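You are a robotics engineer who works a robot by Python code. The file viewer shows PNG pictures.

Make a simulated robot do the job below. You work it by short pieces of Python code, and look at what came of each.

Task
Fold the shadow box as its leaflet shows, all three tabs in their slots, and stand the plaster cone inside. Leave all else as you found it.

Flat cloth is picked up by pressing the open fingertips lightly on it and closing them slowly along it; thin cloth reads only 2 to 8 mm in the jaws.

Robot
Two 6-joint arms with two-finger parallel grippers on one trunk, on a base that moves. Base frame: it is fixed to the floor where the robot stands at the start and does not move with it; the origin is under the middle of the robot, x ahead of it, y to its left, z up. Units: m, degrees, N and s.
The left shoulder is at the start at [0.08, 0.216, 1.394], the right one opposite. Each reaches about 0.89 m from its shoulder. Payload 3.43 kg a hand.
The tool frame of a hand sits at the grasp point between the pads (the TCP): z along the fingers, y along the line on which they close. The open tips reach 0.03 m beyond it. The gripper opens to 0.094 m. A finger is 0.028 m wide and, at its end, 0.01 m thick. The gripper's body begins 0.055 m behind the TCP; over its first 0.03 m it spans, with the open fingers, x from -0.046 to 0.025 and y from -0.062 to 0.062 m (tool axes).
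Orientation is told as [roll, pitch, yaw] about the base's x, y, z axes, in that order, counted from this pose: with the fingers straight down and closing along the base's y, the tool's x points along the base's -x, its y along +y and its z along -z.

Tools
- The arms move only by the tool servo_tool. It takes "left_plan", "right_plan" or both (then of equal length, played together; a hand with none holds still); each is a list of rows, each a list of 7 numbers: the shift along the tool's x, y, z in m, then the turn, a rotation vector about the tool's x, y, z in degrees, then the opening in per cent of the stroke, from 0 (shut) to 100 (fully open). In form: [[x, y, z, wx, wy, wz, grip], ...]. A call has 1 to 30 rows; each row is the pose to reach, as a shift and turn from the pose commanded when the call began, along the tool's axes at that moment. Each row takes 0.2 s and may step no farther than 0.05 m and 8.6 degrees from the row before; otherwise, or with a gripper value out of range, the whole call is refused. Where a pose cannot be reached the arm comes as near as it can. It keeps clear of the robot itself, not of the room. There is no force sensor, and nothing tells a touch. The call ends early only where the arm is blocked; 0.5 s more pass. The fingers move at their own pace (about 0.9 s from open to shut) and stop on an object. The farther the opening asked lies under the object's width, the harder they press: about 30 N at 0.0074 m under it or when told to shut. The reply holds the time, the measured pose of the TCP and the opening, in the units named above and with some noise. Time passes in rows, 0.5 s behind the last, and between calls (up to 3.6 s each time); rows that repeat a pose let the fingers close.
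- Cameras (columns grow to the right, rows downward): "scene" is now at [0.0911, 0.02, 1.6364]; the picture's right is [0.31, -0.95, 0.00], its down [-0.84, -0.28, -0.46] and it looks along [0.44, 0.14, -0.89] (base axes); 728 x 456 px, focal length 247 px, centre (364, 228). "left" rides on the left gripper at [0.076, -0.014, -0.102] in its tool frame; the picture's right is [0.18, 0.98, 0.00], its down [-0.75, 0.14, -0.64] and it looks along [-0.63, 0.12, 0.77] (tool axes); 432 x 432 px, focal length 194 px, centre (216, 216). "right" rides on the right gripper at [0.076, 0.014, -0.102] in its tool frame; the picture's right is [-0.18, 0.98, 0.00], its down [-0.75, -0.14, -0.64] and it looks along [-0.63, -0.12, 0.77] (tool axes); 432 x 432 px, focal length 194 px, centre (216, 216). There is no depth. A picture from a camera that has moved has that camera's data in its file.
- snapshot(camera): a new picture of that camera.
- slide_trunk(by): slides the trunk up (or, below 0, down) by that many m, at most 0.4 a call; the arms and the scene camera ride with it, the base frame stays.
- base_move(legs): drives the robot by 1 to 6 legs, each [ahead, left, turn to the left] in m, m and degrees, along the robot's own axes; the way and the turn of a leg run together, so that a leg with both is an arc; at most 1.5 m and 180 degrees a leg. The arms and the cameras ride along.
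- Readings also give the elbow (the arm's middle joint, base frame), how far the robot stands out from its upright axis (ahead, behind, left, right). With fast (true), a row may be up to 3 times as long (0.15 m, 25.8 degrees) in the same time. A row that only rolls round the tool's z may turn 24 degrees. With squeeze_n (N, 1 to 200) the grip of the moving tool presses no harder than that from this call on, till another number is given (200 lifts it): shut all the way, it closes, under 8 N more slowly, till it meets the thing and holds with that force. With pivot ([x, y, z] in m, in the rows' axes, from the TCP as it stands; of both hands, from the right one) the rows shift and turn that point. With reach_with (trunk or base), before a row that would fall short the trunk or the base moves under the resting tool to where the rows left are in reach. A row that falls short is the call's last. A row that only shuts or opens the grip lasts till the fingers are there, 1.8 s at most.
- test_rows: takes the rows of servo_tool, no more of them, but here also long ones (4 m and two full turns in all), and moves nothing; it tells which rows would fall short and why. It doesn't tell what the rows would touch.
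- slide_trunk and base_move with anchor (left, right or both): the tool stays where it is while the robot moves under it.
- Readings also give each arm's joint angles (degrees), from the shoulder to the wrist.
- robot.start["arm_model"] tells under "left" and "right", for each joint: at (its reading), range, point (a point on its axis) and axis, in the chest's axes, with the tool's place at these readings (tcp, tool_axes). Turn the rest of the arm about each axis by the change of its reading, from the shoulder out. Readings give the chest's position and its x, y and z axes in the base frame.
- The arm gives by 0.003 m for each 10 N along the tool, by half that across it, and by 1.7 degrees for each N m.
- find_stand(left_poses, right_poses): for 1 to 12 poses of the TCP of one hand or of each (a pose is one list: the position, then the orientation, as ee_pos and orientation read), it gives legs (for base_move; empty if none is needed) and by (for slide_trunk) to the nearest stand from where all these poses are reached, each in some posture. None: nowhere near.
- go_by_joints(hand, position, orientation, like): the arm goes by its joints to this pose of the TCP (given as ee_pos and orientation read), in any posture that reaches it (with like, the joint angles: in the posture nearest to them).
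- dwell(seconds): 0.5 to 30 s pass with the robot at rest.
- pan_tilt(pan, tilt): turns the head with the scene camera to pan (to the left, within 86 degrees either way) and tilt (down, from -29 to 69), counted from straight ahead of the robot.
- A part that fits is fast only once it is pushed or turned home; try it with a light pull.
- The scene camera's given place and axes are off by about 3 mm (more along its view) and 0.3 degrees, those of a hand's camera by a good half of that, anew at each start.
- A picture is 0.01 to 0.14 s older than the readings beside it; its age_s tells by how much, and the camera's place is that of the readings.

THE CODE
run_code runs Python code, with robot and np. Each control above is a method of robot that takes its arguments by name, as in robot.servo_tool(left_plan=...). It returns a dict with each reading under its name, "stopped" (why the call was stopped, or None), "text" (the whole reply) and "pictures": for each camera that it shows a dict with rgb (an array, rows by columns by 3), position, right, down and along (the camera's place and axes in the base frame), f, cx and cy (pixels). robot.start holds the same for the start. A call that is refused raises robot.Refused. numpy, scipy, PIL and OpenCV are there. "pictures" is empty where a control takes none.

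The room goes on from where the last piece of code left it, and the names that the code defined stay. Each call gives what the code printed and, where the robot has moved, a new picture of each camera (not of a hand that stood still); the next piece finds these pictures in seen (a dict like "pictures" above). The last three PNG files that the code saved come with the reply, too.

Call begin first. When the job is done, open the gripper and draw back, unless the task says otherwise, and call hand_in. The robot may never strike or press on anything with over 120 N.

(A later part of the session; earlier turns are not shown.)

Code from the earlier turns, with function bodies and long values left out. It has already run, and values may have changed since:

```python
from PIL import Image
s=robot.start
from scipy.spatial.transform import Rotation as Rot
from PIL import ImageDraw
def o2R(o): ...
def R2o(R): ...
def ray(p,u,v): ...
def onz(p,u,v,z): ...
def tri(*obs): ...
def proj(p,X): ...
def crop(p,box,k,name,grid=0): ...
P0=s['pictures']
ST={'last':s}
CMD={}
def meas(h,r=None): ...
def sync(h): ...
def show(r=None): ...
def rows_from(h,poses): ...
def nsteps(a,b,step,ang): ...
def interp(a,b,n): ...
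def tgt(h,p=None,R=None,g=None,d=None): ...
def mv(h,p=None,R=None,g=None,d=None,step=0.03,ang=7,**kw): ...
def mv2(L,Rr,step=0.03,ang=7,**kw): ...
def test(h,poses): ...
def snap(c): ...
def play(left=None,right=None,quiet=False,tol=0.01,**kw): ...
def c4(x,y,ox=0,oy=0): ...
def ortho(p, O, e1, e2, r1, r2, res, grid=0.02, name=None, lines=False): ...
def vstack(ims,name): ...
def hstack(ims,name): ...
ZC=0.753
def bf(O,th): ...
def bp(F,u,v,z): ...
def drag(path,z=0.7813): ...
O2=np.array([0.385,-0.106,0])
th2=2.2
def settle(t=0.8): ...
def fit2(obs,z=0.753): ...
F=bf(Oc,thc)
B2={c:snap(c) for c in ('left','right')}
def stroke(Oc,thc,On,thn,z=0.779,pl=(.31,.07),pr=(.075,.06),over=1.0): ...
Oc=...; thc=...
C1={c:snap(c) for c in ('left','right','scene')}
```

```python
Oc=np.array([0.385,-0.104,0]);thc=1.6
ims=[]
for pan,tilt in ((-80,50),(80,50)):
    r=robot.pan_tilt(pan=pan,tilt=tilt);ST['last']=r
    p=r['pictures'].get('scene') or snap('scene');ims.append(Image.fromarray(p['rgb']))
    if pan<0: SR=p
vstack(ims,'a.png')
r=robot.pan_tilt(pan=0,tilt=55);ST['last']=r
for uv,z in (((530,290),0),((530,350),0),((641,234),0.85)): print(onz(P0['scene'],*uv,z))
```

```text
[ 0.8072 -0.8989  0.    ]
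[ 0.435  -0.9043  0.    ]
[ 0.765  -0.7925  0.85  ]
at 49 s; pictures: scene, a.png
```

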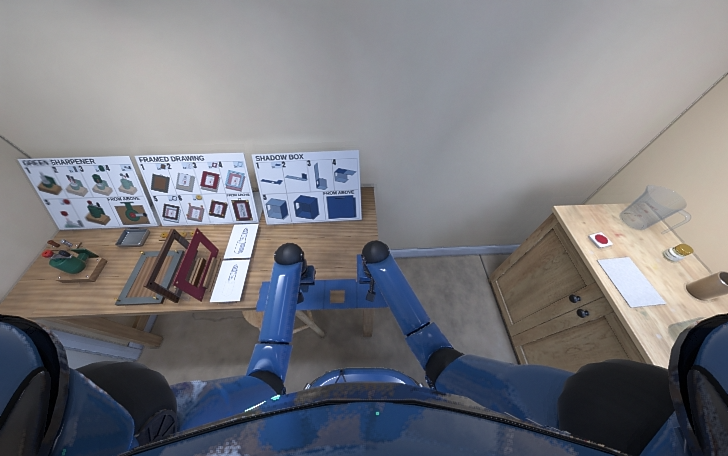

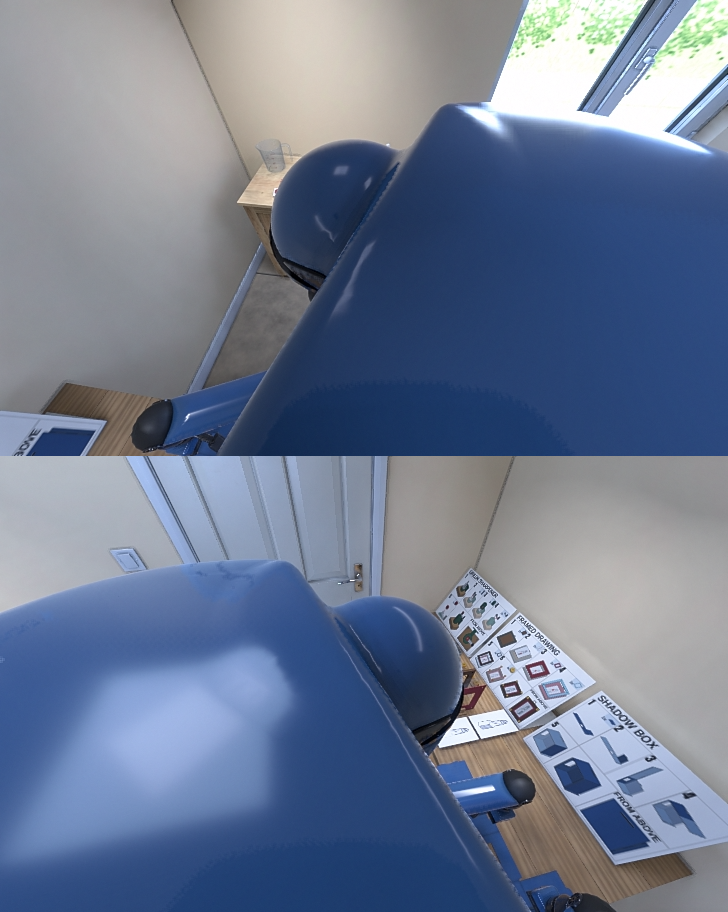

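```python
from scipy.optimize import least_squares
AM=s['arm_model']
def fk(h,q,full=False):
    m=AM[h];R=np.eye(3);t=np.zeros(3);pts=[]
    for i in range(7):
        a=np.array(m['axis'][i]);p=np.array(m['point'][i]);pts.append(R@p+t)
        if not a.any():continue
        Ri=Rot.from_rotvec(a/np.linalg.norm(a)*np.radians(q[i]-m['at'][i])).as_matrix()
        t=t+R@(p-Ri@p);R=R@Ri
    out=(R@np.array(m['tcp'])+t,R@np.array(m['tool_axes']).T)
    return out+(pts,) if full else out
idx=[0,1,3,4,5,6]
def ik(h,p,R,q0,stand):
    Rc=Rot.from_euler('z',stand[2],degrees=True).as_matrix();pc=np.array([stand[0],stand[1],stand[3]])
    pl=Rc.T@(np.array(p)-pc);Rl=Rc.T@R
    def f(x):
        q=np.zeros(7);q[idx]=x;a,b=fk(h,q);return np.r_[a-pl,0.2*Rot.from_matrix(b.T@Rl).as_rotvec()]
    r=least_squares(f,np.array(q0,float)[idx],method='lm',max_nfev=200);q=np.zeros(7);q[idx]=r.x
    return q,np.linalg.norm(r.fun)
def Rzy(z,y):
    z=np.array(z,float);z/=np.linalg.norm(z);y=np.array(y,float);y-=z*(y@z);y/=np.linalg.norm(y);return np.c_[np.cross(y,z),y,z]
def Rzx(z,x):
    z=np.array(z,float);z/=np.linalg.norm(z);x=np.array(x,float);x-=z*(x@z);x/=np.linalg.norm(x);return np.c_[x,np.cross(z,x),z]
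def rot(ax,deg): ax=np.array(ax,float);return Rot.from_rotvec(ax/np.linalg.norm(ax)*np.radians(deg)).as_matrix()
print(fk('left',ST['last']['left_joint angles'])[0]+ST['last']['chest position'],ST['last']['left_ee_pos'])
F=bf(Oc,thc);Z=np.array([0,0,1.])
def arc(p,R,c,ax,angs): return [(c+rot(ax,a)@(p-c),rot(ax,a)@R) for a in angs]
ZM=0.7515
def show_seq(nm,h,seq,stand,q):
    for p,R in seq:
        q,e=ik(h,p,R,q,stand);print('  ',nm,p.round(3),q[idx].round(0),'' if e<1e-4 else 'FAIL %.3f'%e)
for stand in ((-0.1,-0.25,25,1.12),(-0.15,-0.15,10,1.12),(-0.05,-0.35,40,1.12)):
    print(stand)
    show_seq('Lwall','left',arc(bp(F,.23,-.016,ZM),Rzx(F[2],F[1]),bp(F,.132,0,ZM),F[2],(0,45,90,110)),stand,[0,0,0,90,0,-20,0])
    show_seq('Rback','right',arc(bp(F,.0,.195,ZM),Rzx(F[1],-F[2]),bp(F,0,.1,ZM),-F[1],(0,45,90,120)),stand,[0,20,0,70,90,-70,0])
    show_seq('Rfloor','right',[(bp(F,-.005,.05,ZM),Rzx(F[1],-F[2]))],stand,[0,20,0,70,90,-70,0])
```

```text
[0.4332 0.206  0.8376] [0.4335, 0.2067, 0.8369]
(-0.1, -0.25, 25, 1.12)
   Lwall [0.363 0.125 0.752] [   2.   -7.  103. -102.   26.   13.] 
   Lwall [0.363 0.097 0.821] [  -3.   -8.  116. -130.   27.   -1.] 
   Lwall [0.365 0.028 0.849] [ -16.  -10.  123. -163.   25.  -16.] 
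   Lwall [ 0.366 -0.006  0.844] [ -23.  -10.  123. -179.   22.  -21.] 
   Rback [ 0.58  -0.099  0.752] [ 13.  32.  50.  91. -80.  -8.] 
   Rback [ 0.552 -0.099  0.819] [ 13.  25.  74.  88. -79. -36.] 
   Rback [ 0.485 -0.101  0.846] [ 11.  15.  94.  86. -78. -71.] 
   Rback [ 0.437 -0.103  0.834] [  10.    7.  102.   85.  -77. -100.] 
   Rfloor [ 0.435 -0.108  0.752] [ 10.   5.  89.  89. -77.   5.] 
(-0.15, -0.15, 10, 1.12)
   Lwall [0.363 0.125 0.752] [  -1.  -14.  109.   56.   -9. -145.] 
   Lwall [0.363 0.097 0.821] [  -7.  -13.  121.    5.  -18. -140.] 
   Lwall [0.365 0.028 0.849] [ -21.  -11.  124.  -30.  -27. -153.] 
   Lwall [ 0.366 -0.006  0.844] [ -28.  -10.  122.  -43.  -29. -161.] 
   Rback [ 0.58  -0.099  0.752] [  6.  53.  12.  90. -82. -24.] FAIL 0.027
   Rback [ 0.552 -0.099  0.819] [  6.  45.  39.  90. -87. -51.] 
   Rback [ 0.485 -0.101  0.846] [  5.  29.  72.  89. -87. -79.] 
   Rback [ 0.437 -0.103  0.834] [   5.   21.   83.   89.  -87. -106.] 
   Rfloor [ 0.435 -0.108  0.752] [  6.  20.  69.  90. -87.  -1.] 
(-0.05, -0.35, 40, 1.12)
   Lwall [0.363 0.125 0.752] [   2.    4.   91.   84.  -40. -172.] 
   Lwall [0.363 0.097 0.821] [  -2.    2.  106.   68.  -40. -197.] 
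   Lwall [0.365 0.028 0.849] [ -12.   -2.  116.   52.  -35. -226.] 
   Lwall [ 0.366 -0.006  0.844] [ -17.   -5.  117.   45.  -31. -241.] 
   Rback [ 0.58  -0.099  0.752] [ 20.  18.  72.  90. -71.   0.] 
   Rback [ 0.552 -0.099  0.819] [ 19.  14.  91.  85. -71. -30.] 
   Rback [ 0.485 -0.101  0.846] [ 15.   5. 107.  81. -69. -66.] 
   Rback [ 0.437 -0.103  0.834] [ 12.  -2. 113.  80. -65. -97.] 
   Rfloor [ 0.435 -0.108  0.752] [ 13.  -5. 100.  87. -64.   6.]
at 49 s; pictures: none, as the robot has not moved
```

```python
def stand_now():
    r=ST['last'];ax=np.array(r['chest axes']);c=r['chest position'];return (c[0],c[1],np.degrees(np.arctan2(ax[0][1],ax[0][0])),c[2])
def qnow(h): return np.array(ST['last'][h+'_joint angles'],float)
def wfk(h,q,stand=None):
    stand=stand or stand_now();Rc=Rot.from_euler('z',stand[2],degrees=True).as_matrix();p,R=fk(h,q)
    return Rc@p+np.array([stand[0],stand[1],stand[3]]),Rc@R
def jpath(h,q1,g=None,dq=4,n=None):
    q0=qnow(h);q1=np.array(q1,float);n=n or int(np.ceil(np.abs(q1-q0).sum()/7))+1
    g=CMD[h][2] if g is None else g
    return [wfk(h,q0+(q1-q0)*t)+(g,) for t in np.arange(1,n+1)/n]
def after(r):
    ST['last']=r
    for h in CMD: sync(h)
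    show(r);print(r['robot x, y, heading'],r['chest position'],r['stands out'])
mv2(tgt('left',d=(0,0,0.08)),tgt('right',d=(0.0,0.0,0.08)))
after(robot.base_move(legs=[[-0.10,-0.25,0],[0,0,25]]))
print(ST['last']['chest axes'],stand_now())
```

```text
t 50.0 stop None
  left [0.4322 0.207  0.9178] [0.1, 0.0, 1.5] gap 0.0001 err [-0.001   0.0014 -0.0002] J [-1.6, 1.3, 0.0, 111.8, -0.2, -113.1, 3.0]
  right [ 0.4379 -0.0301  0.9188] [-0.3, -0.1, 1.9] gap 0.0001 err [-0.0024 -0.0009  0.0008] J [-27.4, 9.1, 0.0, 102.5, -0.2, -111.5, 25.3]
t 53.3 stop None
  left [0.2047 0.1201 0.917 ] [0.1, 0.0, 25.7] gap 0.0001 err [0. 0. 0.] J [-1.5, 1.3, 0.0, 111.7, -0.1, -113.1, 3.0]
  right [ 0.3085 -0.0929  0.9189] [-0.3, -0.1, 26.2] gap 0.0001 err [0. 0. 0.] J [-27.4, 9.2, 0.0, 102.3, -0.3, -111.5, 25.3]
[-0.1026, -0.2459, 24.3] [-0.1039, -0.2456, 1.3932] [0.489, 0.398, 0.347, 0.35]
[[0.9112, 0.4119, 0.0002], [-0.4119, 0.9112, -0.0007], [-0.0005, 0.0006, 1.0]] (-0.1039, -0.2456, np.float64(24.32493154909425), 1.3932)
at 53 s; pictures: scene, right, left
```

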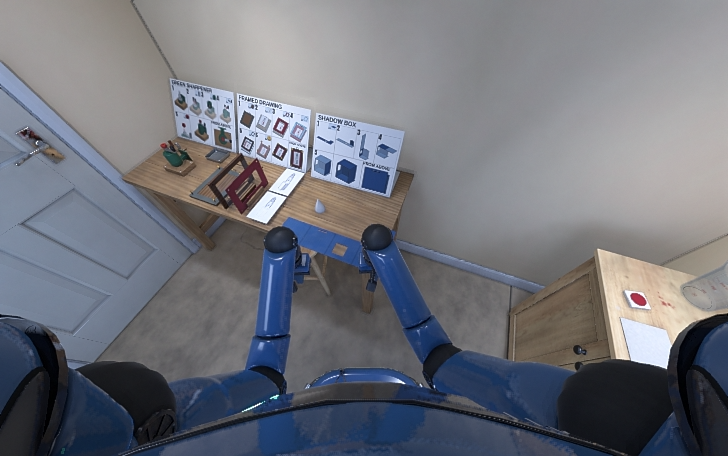

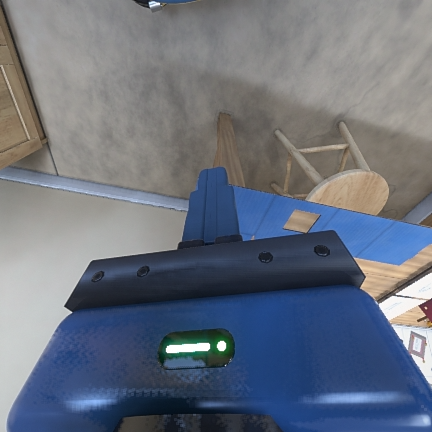

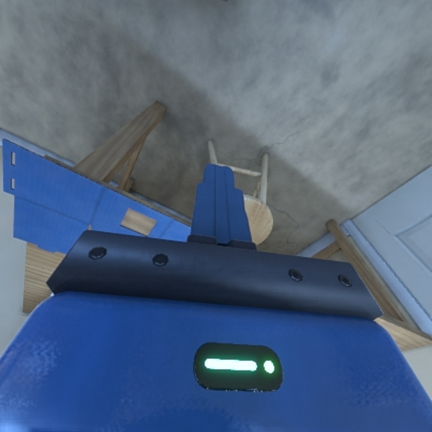

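```python
st=stand_now();stl=(st[0],st[1],st[2],1.14)
RL0=Rzx(F[2],-F[1]);RR0=Rzx(F[1],-F[2])
qL,e=ik('left',bp(F,.23,-.075,0.80),RL0,[2,-7,0,103,78,-26,13],stl);print(qL,e)
qR,e=ik('right',bp(F,-.06,.19,0.80),RR0,[13,32,0,50,91,-80,-8],stl);print(qR,e)
pl=jpath('left',qL,60,n=28);pr=jpath('right',qR,60,n=28)
print(np.array([a[0] for a in pl[::4]]),np.array([a[0] for a in pr[::4]]))
play(left=pl,right=pr)
after(robot.slide_trunk(by=1.14-stand_now()[3]))
```

```text
[  7.2426 -15.7078   0.     115.7037  73.2372 -31.4418  19.445 ] 4.002505361550767e-16
[ 19.3454  29.3288   0.      59.687   90.0528 -86.6253  -0.9747] 4.617705754844858e-16
[[0.2118 0.1163 0.9144]
 [0.2427 0.098  0.9121]
 [0.2708 0.0808 0.9227]
 [0.2937 0.0694 0.9445]
 [0.3094 0.0677 0.9741]
 [0.3162 0.078  1.0064]
 [0.313  0.1003 1.0361]] [[ 0.3129 -0.0893  0.9157]
 [ 0.3332 -0.0754  0.9105]
 [ 0.3589 -0.0653  0.9158]
 [ 0.3917 -0.0613  0.9314]
 [ 0.4326 -0.0667  0.9562]
 [ 0.4811 -0.0851  0.9882]
 [ 0.5349 -0.12    1.0247]]
t 59.3 stop None
  left [0.3047 0.1238 1.0543] [-89.8, 0.1, 92.0] gap 0.0565 err [ 0.0011 -0.      0.0011] J [7.2, -15.7, 0.0, 116.0, 72.1, -31.2, 20.6]
  right [ 0.5777 -0.1596  1.0516] [90.0, 0.0, 1.9] gap 0.0561 err [ 0.0011 -0.0009 -0.0016] J [19.4, 29.7, 0.0, 59.0, 90.1, -87.0, -1.4]
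t 62.8 stop None
  left [0.3041 0.1232 0.8012] [-89.8, 0.0, 91.9] gap 0.0565 err [0. 0. 0.] J [7.1, -15.7, 0.0, 115.8, 72.5, -31.1, 20.1]
  right [ 0.5767 -0.1598  0.8007] [90.0, 0.0, 1.9] gap 0.0561 err [0. 0. 0.] J [19.4, 29.7, 0.0, 58.8, 90.1, -87.0, -1.6]
[-0.1026, -0.2459, 24.3] [-0.1035, -0.247, 1.1419] [0.681, 0.398, 0.347, 0.442]
at 63 s; pictures: scene, right, left
```

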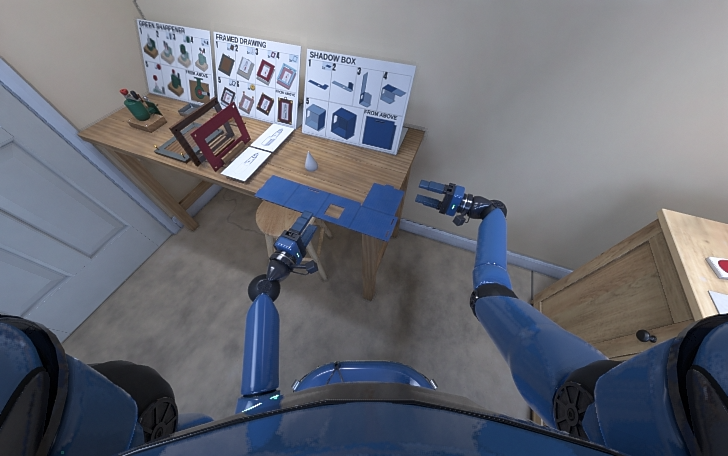

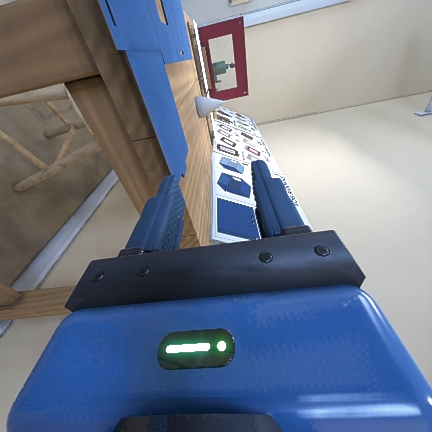

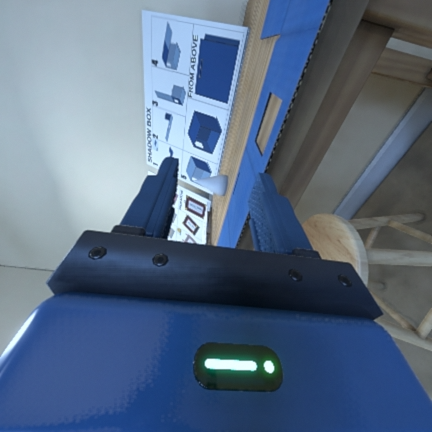

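```python
DIM=dict(c1=132.,c2=252.,c3=372.,end=490.5,tab=493.5,D=100.,DD=111.5,bt=218.5,btab=226.5)
def polys(d=None):
    d=d or DIM;c1,c2,c3,en,tb,D,DD,bt,btab=[d[k] for k in ('c1','c2','c3','end','tab','D','DD','bt','btab')]
    return {'F':[[(0,0),(c1,0),(c1,D),(0,D)],[(9.75,13),(14.25,13),(14.25,37),(9.75,37)],[(9.75,63),(14.25,63),(14.25,87),(9.75,87)]],
    'B':[[(15.5,D),(130,D),(130,bt),(89.5,bt),(86,btab),(59,btab),(55.5,bt),(15.5,bt)]],
    'W':[[(c1,0),(c2,0),(c2,DD),(c1+5,DD),(c1,D)],[(178,19),(231,19),(231,69),(178,69)]],
    'R':[[(c2,0),(c3,0),(c3,DD),(c2,DD)],[(290,D-2.25),(334,D-2.25),(334,D+2.25),(290,D+2.25)]],
    'E':[[(c3,0),(en,0),(en,14),(tb,15),(tb,35),(en,36),(en,64),(tb,65),(tb,85),(en,86),(en,DD),(c3,DD)]]}
# state: x,y,yaw,aB,a1,a2,a3 ; hinge height HW over mid-plane (mm)
HW=0.
def frames(S):
    O,U,V=bf([S['x'],S['y'],0],S['yaw']);O=O+[0,0,S.get('z',ZM)]
    M=np.c_[U,V,Z];M=rot(V,S.get('tv',0))@rot(U,S.get('tu',0))@M
    out={'F':(O,M)}
    def child(par,c,axl,a):
        o,M=out[par];c=np.array(c)/1000.;cw=o+M@c;Rw=rot(M@np.array(axl,float),a);M2=Rw@M;return (cw-M2@c,M2)
    out['B']=child('F',(0,DIM['D'],HW),(-1,0,0),S['aB'])
    out['W']=child('F',(DIM['c1'],0,HW),(0,1,0),S['a1'])
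    out['R']=child('W',(DIM['c2'],0,HW),(0,1,0),S['a2'])
    out['E']=child('R',(DIM['c3'],0,HW),(0,1,0),S['a3'])
    return out
def mp(S,pan,u,v,w=0,fr=None):
    o,M=(fr or frames(S))[pan];return o+M@np.array([u,v,w])/1000.
def overlay(p,S,box=None,k=3,name=None,ws=(1.5,),grid=20):
    H,W=p['rgb'].shape[:2];box=box or (0,0,W,H);crop(p,box,k,'_t.png',grid);im=Image.open('_t.png').copy();import os;os.remove('_t.png');d=ImageDraw.Draw(im);fr=frames(S)
    for pan,pp in polys().items():
        for w in ws:
            for poly in pp:
                for a,b in zip(poly,poly[1:]+poly[:1]):
                    A=mp(S,pan,*a,w,fr);B=mp(S,pan,*b,w,fr);n=max(2,int(np.linalg.norm(A-B)/0.002))
                    X=A+(B-A)*np.linspace(0,1,n)[:,None];X=X[(X-p['position'])@p['along']>0.02]
                    for q in (proj(p,X)-box[:2])*k: d.ellipse([q[0]-.8,q[1]-.8,q[0]+.8,q[1]+.8],fill='yellow' if w>0 else 'magenta')
    if name: im.save(name)
    return im
S=dict(x=.385,y=-.104,yaw=1.6,aB=0,a1=0,a2=0,a3=0)
hstack([overlay(seen['right'],S,(60,0,300,260)),overlay(seen['left'],S,(140,0,380,260))],'a.png')
overlay(seen['scene'],S,(240,140,440,260),6,'b.png')
```

```text
at 63 s; pictures: a.png, b.png
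```

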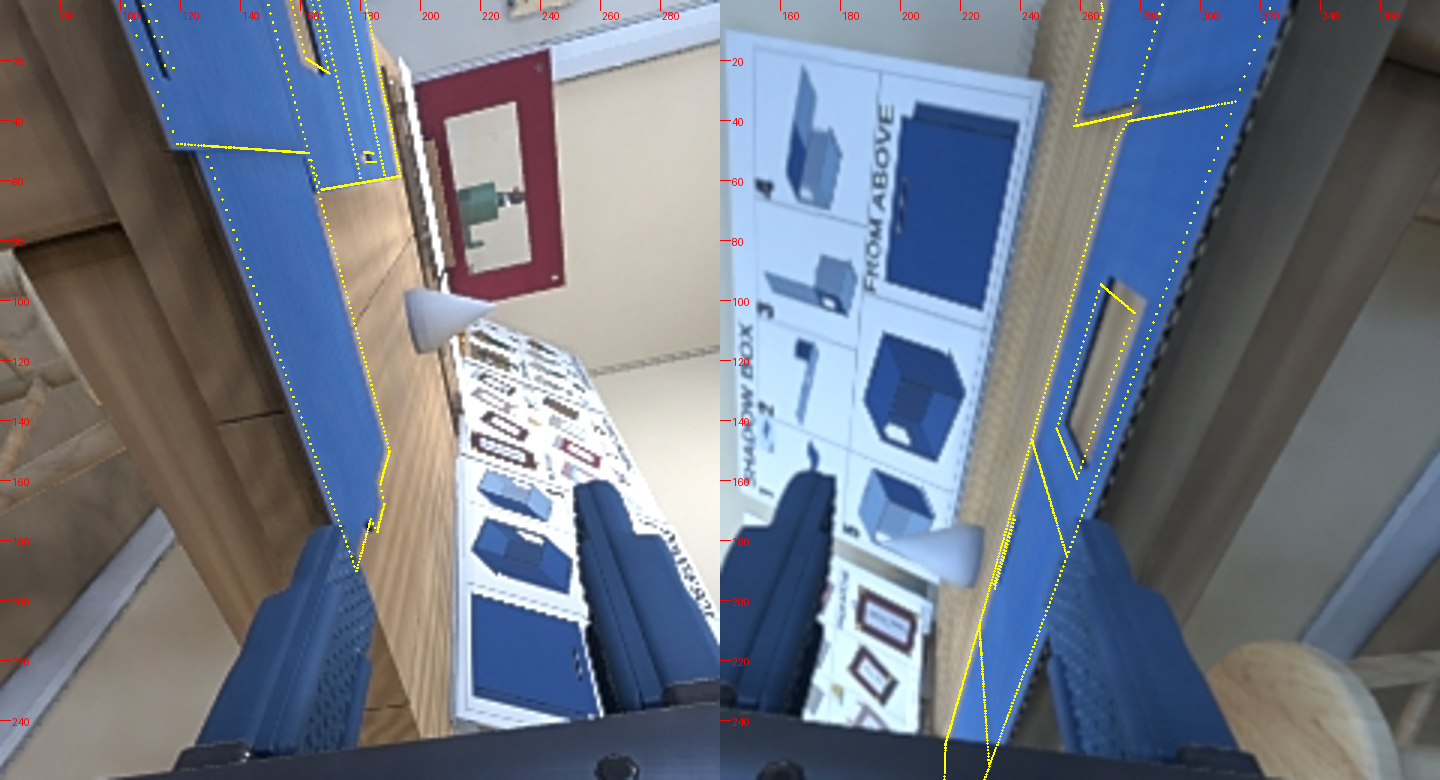

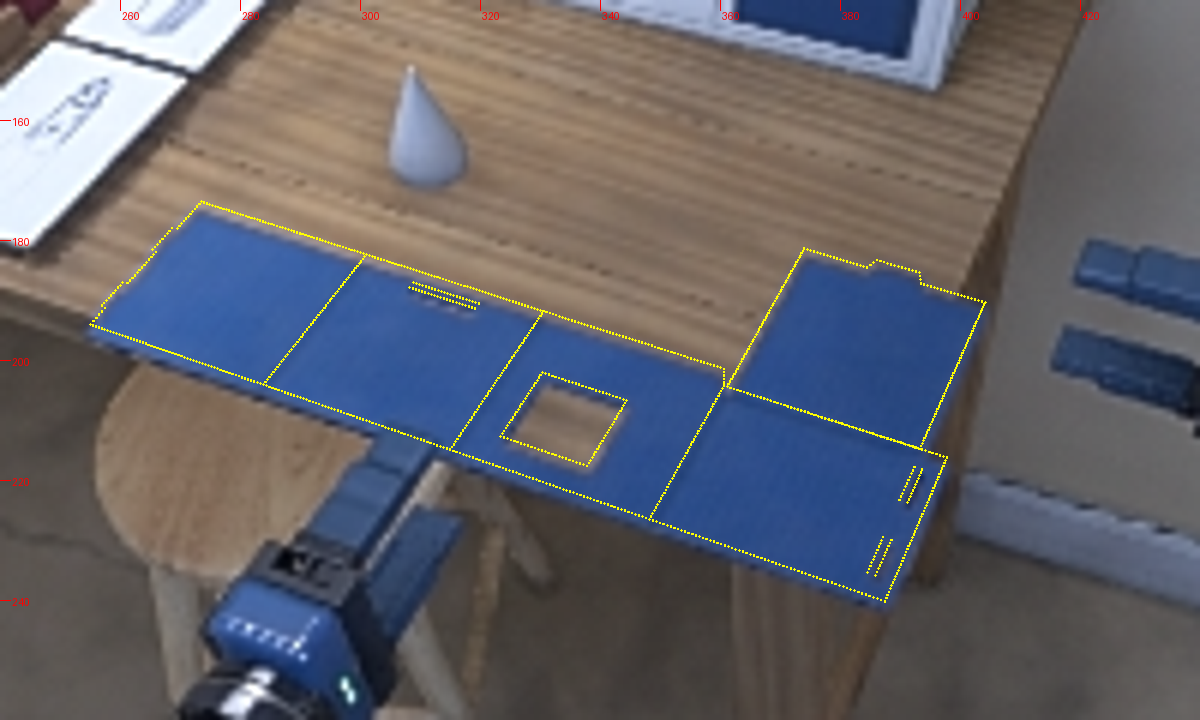

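```python
mv2(tgt('left',bp(F,.228,-.05,ZM+0.0003),RL0,30),tgt('right',bp(F,-.03,.195,ZM+0.0003),RR0,30),step=0.015)
mv2(tgt('left',bp(F,.228,-.018,ZM+0.0003)),tgt('right',bp(F,.002,.195,ZM+0.0003)),step=0.006)
show(settle())
D1={c:snap(c) for c in ('left','right','scene')}
hstack([overlay(D1['right'],S,(120,60,300,260),4),overlay(D1['left'],S,(140,60,320,260),4)],'a.png')
```

```text
t 64.2 stop None
  left [0.3285 0.1229 0.7513] [-90.4, -0.1, 91.4] gap 0.0284 err [-0.0002  0.0004 -0.0005] J [4.7, -12.2, 0.0, 103.6, 88.1, -27.6, 2.2]
  right [ 0.5817 -0.1296  0.7519] [90.2, -0.2, 1.4] gap 0.0282 err [ 0.0009 -0.0011  0.0001] J [16.2, 34.2, 0.0, 42.2, 91.7, -83.5, -13.9]
t 65.8 stop None
  left [0.3614 0.1246 0.7511] [-90.3, -0.2, 91.4] gap 0.0284 err [ 0.0008  0.0012 -0.0007] J [2.1, -7.7, 0.0, 99.5, 87.0, -25.0, 3.3]
  right [ 0.5821 -0.0966  0.7505] [90.2, -0.2, 1.4] gap 0.0282 err [ 0.0022 -0.     -0.0013] J [12.7, 36.0, 0.0, 38.7, 92.8, -80.2, -15.7]
t 66.6 stop None
  left [0.3613 0.1245 0.7513] [-90.3, -0.3, 91.4] gap 0.0284 err [ 0.0007  0.0011 -0.0005] J [2.1, -7.7, 0.0, 99.6, 87.0, -25.0, 3.4]
  right [ 0.582  -0.0968  0.7505] [90.2, -0.2, 1.4] gap 0.0282 err [ 0.0021 -0.0002 -0.0013] J [12.7, 36.0, 0.0, 38.7, 92.8, -80.2, -15.7]
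at 67 s; pictures: scene, right, left, a.png
```

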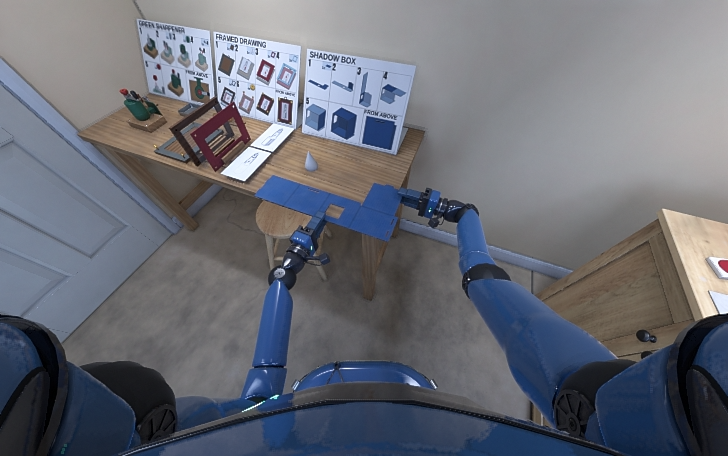

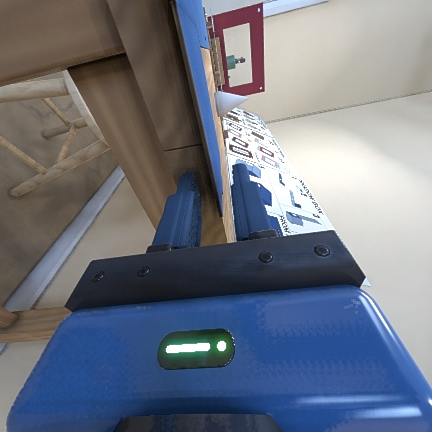

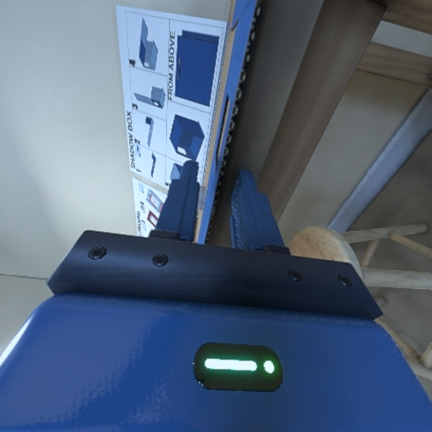

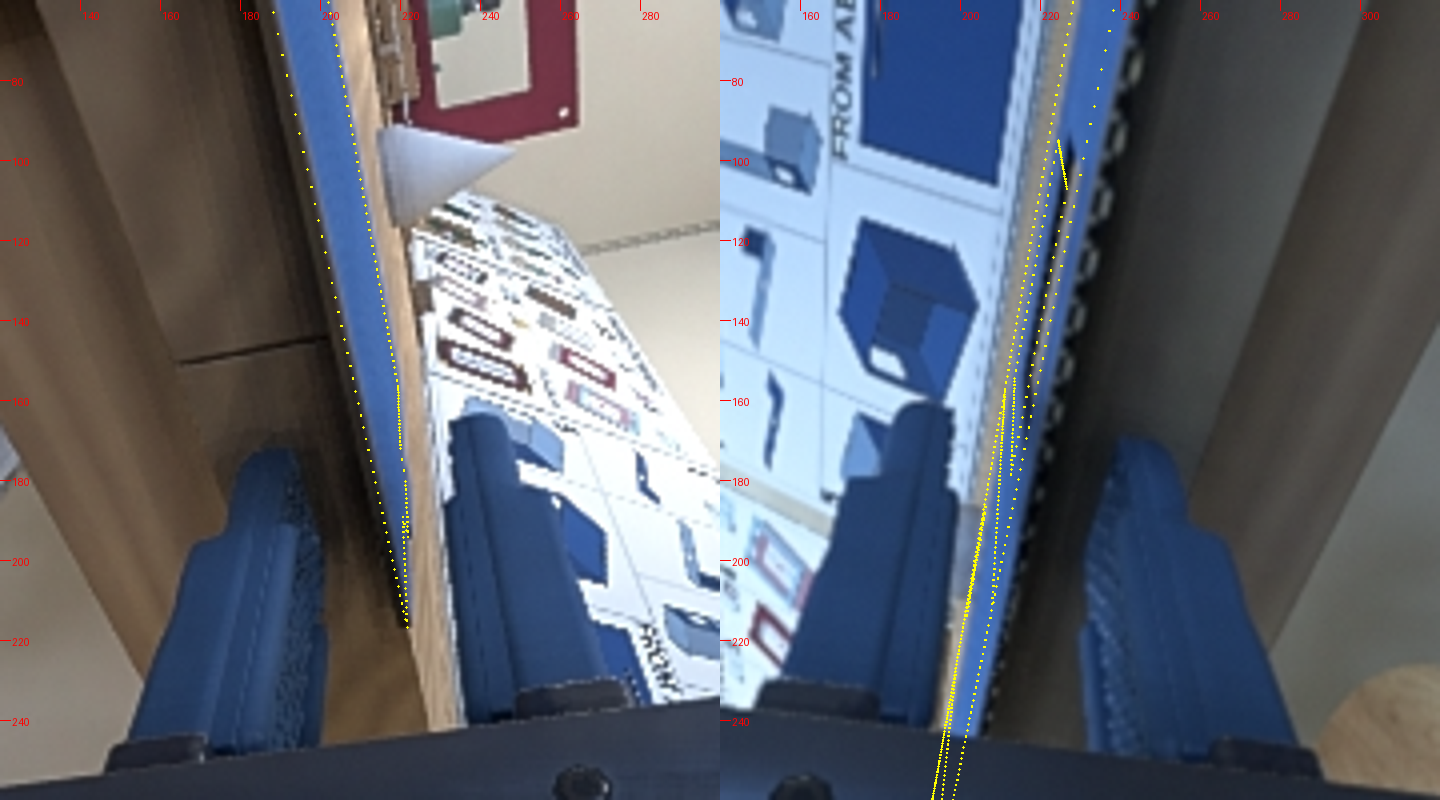

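```python
mv2(tgt('left',g=0),tgt('right',g=0),squeeze_n=20)
show(settle())
pB,RB=meas('right');pB0=pB.copy();RB0=RB.copy()
cB=bp(F,0,.1,ZM)
def back_to(a0,a1,da=3):
    n=int(np.ceil(abs(a1-a0)/da));return play(right=[(p,R,0) for p,R in arc(pB0,RB0,cB,-F[1],np.linspace(a0,a1,n+1)[1:])])
back_to(0,30)
S['aB']=30
overlay(snap('scene'),S,(240,140,440,260),6,'b.png')
```

```text
t 68.8 stop None
  left [0.3611 0.1243 0.7513] [-90.2, -0.1, 91.6] gap 0.0021 err [ 0.0005  0.0009 -0.0005] J [2.0, -7.8, 0.0, 99.7, 86.4, -24.8, 4.0]
  right [ 0.582  -0.0969  0.751 ] [90.4, 0.0, 1.5] gap 0.0021 err [ 0.0021 -0.0003 -0.0008] J [12.7, 36.1, 0.0, 38.3, 93.0, -80.4, -15.8]
t 69.6 stop None
  left [0.3611 0.1243 0.7513] [-90.2, -0.1, 91.6] gap 0.0021 err [ 0.0005  0.0009 -0.0005] J [2.0, -7.8, 0.0, 99.7, 86.4, -24.8, 3.9]
  right [ 0.582  -0.0969  0.751 ] [90.4, 0.0, 1.5] gap 0.0021 err [ 0.0021 -0.0003 -0.0008] J [12.7, 36.1, 0.0, 38.3, 93.0, -80.4, -15.8]
t 72.1 stop None
  left [0.3614 0.1242 0.7514] [-90.3, -0.1, 91.5] gap 0.0021 err [ 0.0008  0.0008 -0.0004] J [1.9, -7.8, 0.0, 99.6, 86.7, -24.8, 3.7]
  right [ 0.5703 -0.0965  0.7979] [90.5, -29.4, 1.2] gap 0.0024 err [ 0.0011  0.0008 -0.0017] J [12.6, 29.7, 0.0, 58.2, 90.9, -79.8, -31.6]
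at 72 s; pictures: scene, right, left, b.png
```

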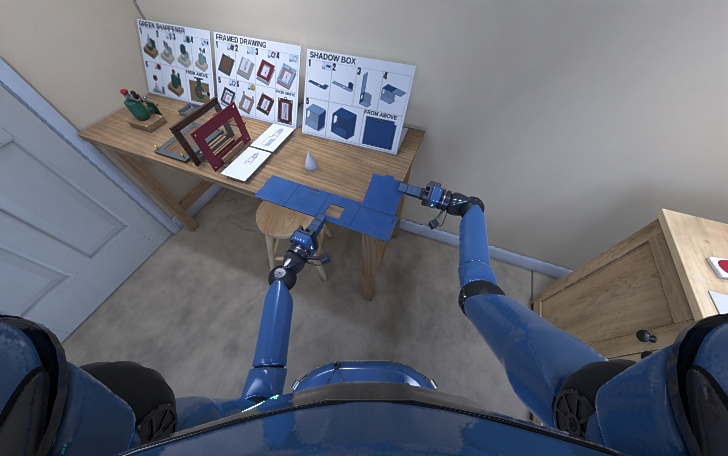

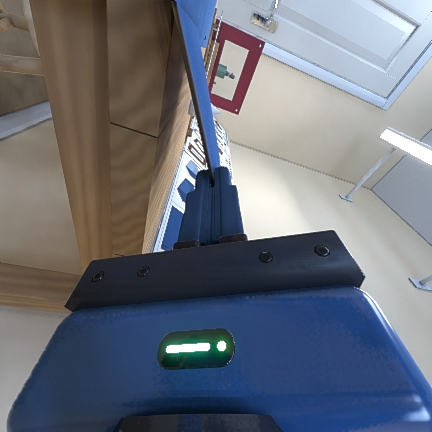

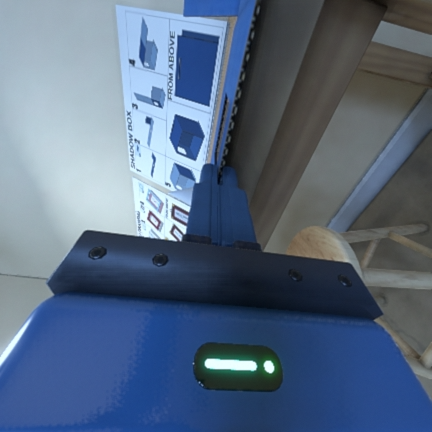

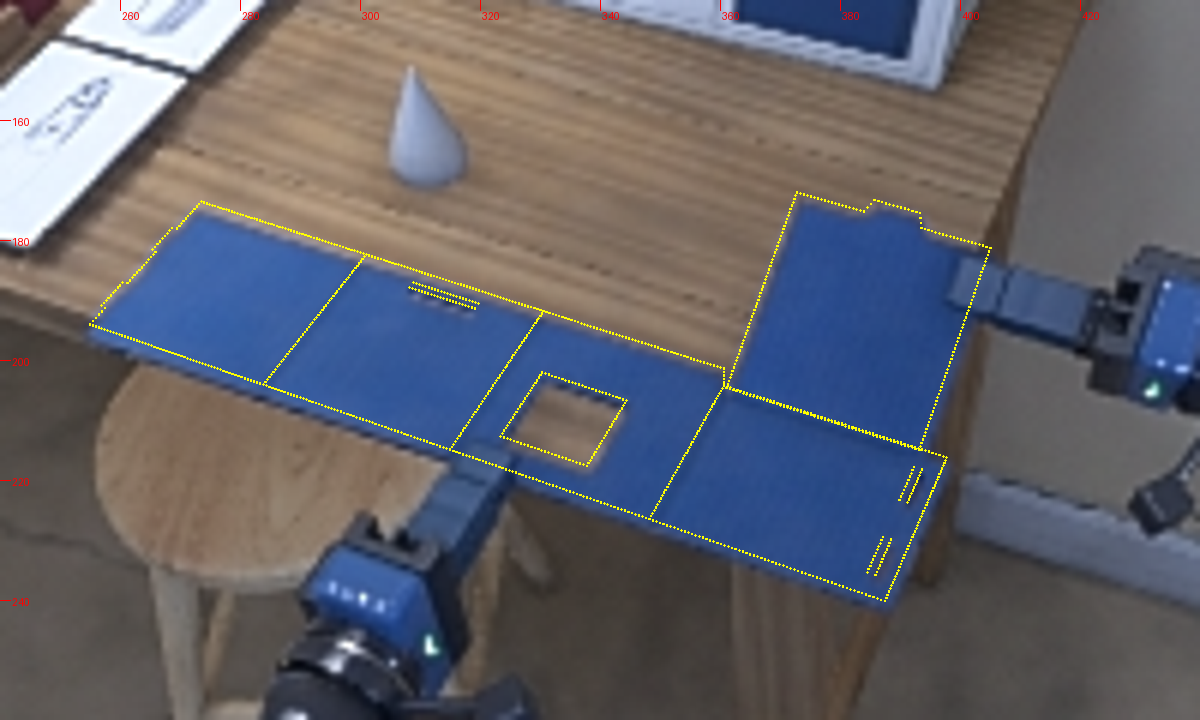

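```python
back_to(30,92)
E0=snap('scene')
mv('right',g=100);show(settle(1.0))
E1={c:snap(c) for c in ('right','scene')}
S['aB']=92
hstack([overlay(E0,S,(330,140,440,260),6),overlay(E1['scene'],S,(330,140,440,260),6)],'a.png')
overlay(E1['right'],S,(60,0,380,260),4,'b.png')
```

```text
t 76.7 stop None
  left [0.3612 0.1244 0.7514] [-90.1, -0.2, 91.7] gap 0.0021 err [ 0.0006  0.001  -0.0004] J [1.8, -7.8, 0.0, 99.6, 86.2, -24.4, 4.0]
  right [ 0.4828 -0.1005  0.8484] [-102.3, -88.3, -165.8] gap 0.0022 err [ 0.0008 -0.0008 -0.0002] J [10.5, 14.8, 0.0, 90.2, 87.2, -78.3, -76.5]
t 77.9 stop None
  left [0.3615 0.1242 0.7514] [-90.3, -0.2, 91.5] gap 0.0021 err [ 0.0009  0.0008 -0.0004] J [2.0, -7.7, 0.0, 99.6, 86.8, -24.8, 3.6]
  right [ 0.4835 -0.0988  0.8473] [-84.3, -88.1, 176.1] gap 0.0938 err [ 0.0015  0.0009 -0.0013] J [10.4, 14.8, 0.0, 90.4, 86.6, -78.4, -76.4]
t 78.9 stop None
  left [0.3615 0.1242 0.7513] [-90.3, -0.2, 91.5] gap 0.0021 err [ 0.0009  0.0008 -0.0005] J [2.0, -7.7, 0.0, 99.6, 86.8, -24.8, 3.6]
  right [ 0.4836 -0.0988  0.8472] [-84.6, -88.1, 176.3] gap 0.0937 err [ 0.0016  0.0009 -0.0014] J [10.4, 14.8, 0.0, 90.4, 86.6, -78.4, -76.4]
at 79 s; pictures: scene, right, a.png, b.png
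```

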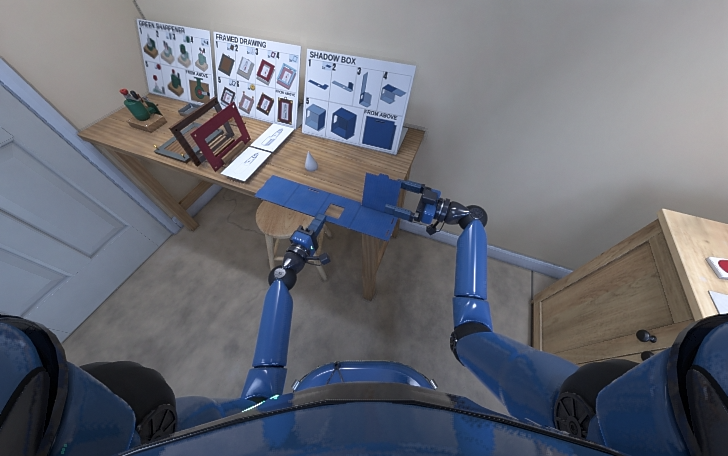

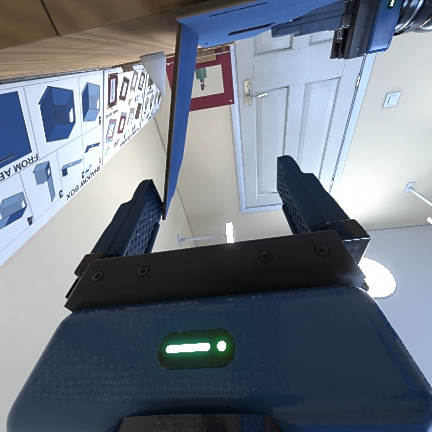

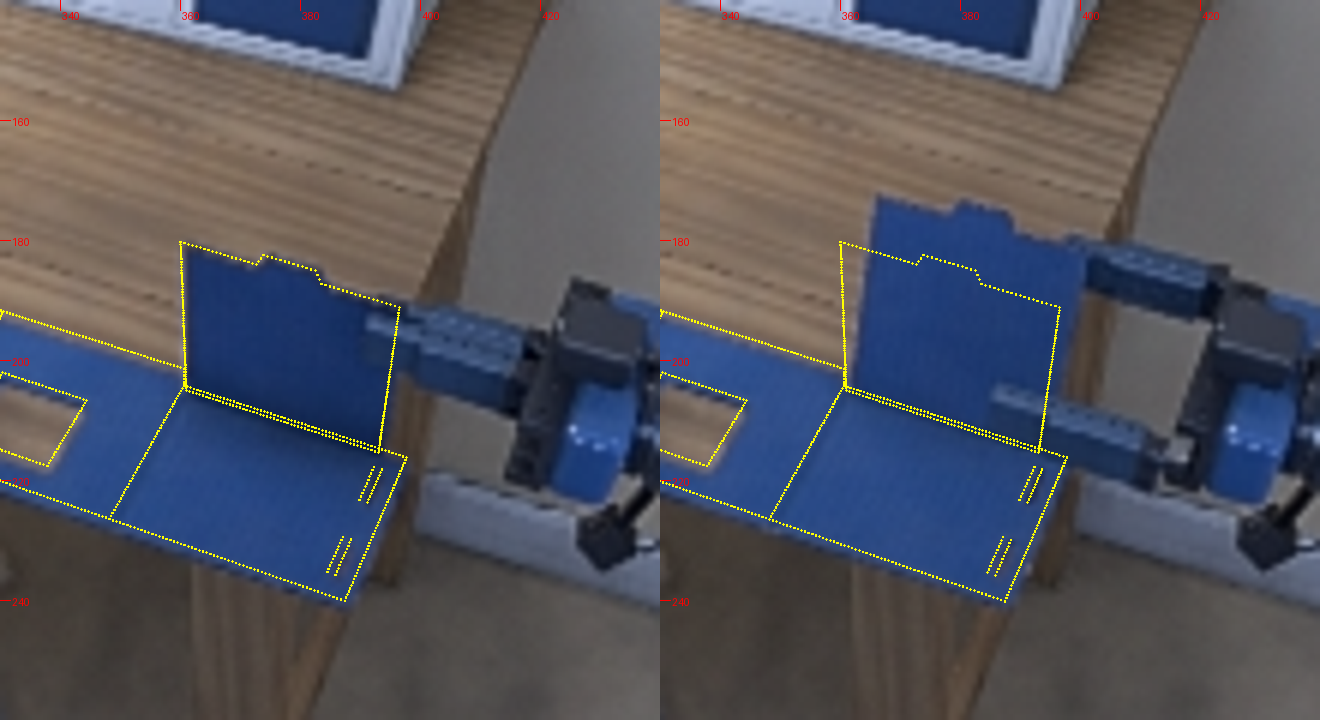

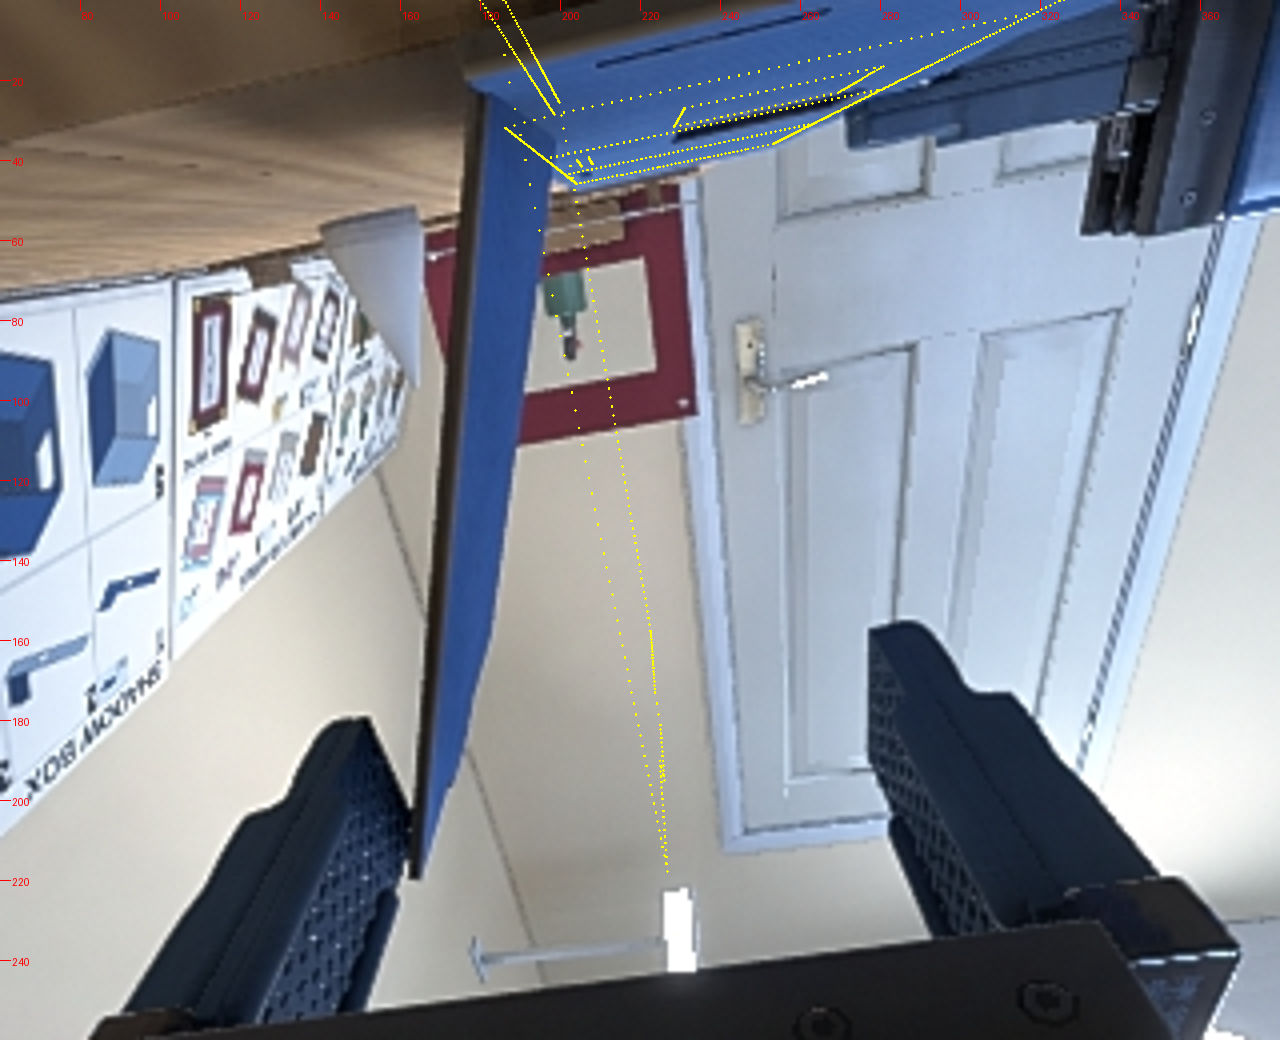

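```python
def back_to(a0,a1,da=3,g=0):
    n=int(np.ceil(abs(a1-a0)/da));return play(right=[(p,R,g) for p,R in arc(pB0,RB0,cB,-F[1],np.linspace(a0,a1,n+1)[1:])])
back_to(92,62,g=100);show(settle(1.0))
E1={c:snap(c) for c in ('right','scene')}
S['aB']=62
overlay(E1['right'],S,(60,0,380,260),4,'b.png')
```

```text
t 81.4 stop None
  left [0.3616 0.1242 0.7511] [-90.2, -0.3, 91.6] gap 0.0021 err [ 0.001   0.0008 -0.0007] J [1.9, -7.8, 0.0, 99.6, 86.4, -24.7, 3.9]
  right [ 0.5325 -0.0995  0.8345] [90.2, -62.1, 1.2] gap 0.0937 err [ 0.0016 -0.0012 -0.0025] J [11.7, 22.2, 0.0, 77.1, 88.3, -79.1, -52.7]
t 82.4 stop None
  left [0.3616 0.1242 0.7511] [-90.2, -0.3, 91.6] gap 0.0021 err [ 0.001   0.0008 -0.0007] J [1.9, -7.7, 0.0, 99.6, 86.4, -24.7, 3.8]
  right [ 0.5328 -0.0991  0.8346] [90.0, -62.2, 1.3] gap 0.0937 err [ 0.0019 -0.0008 -0.0024] J [11.7, 22.2, 0.0, 77.0, 88.3, -79.0, -52.8]
at 82 s; pictures: scene, right, b.png
```

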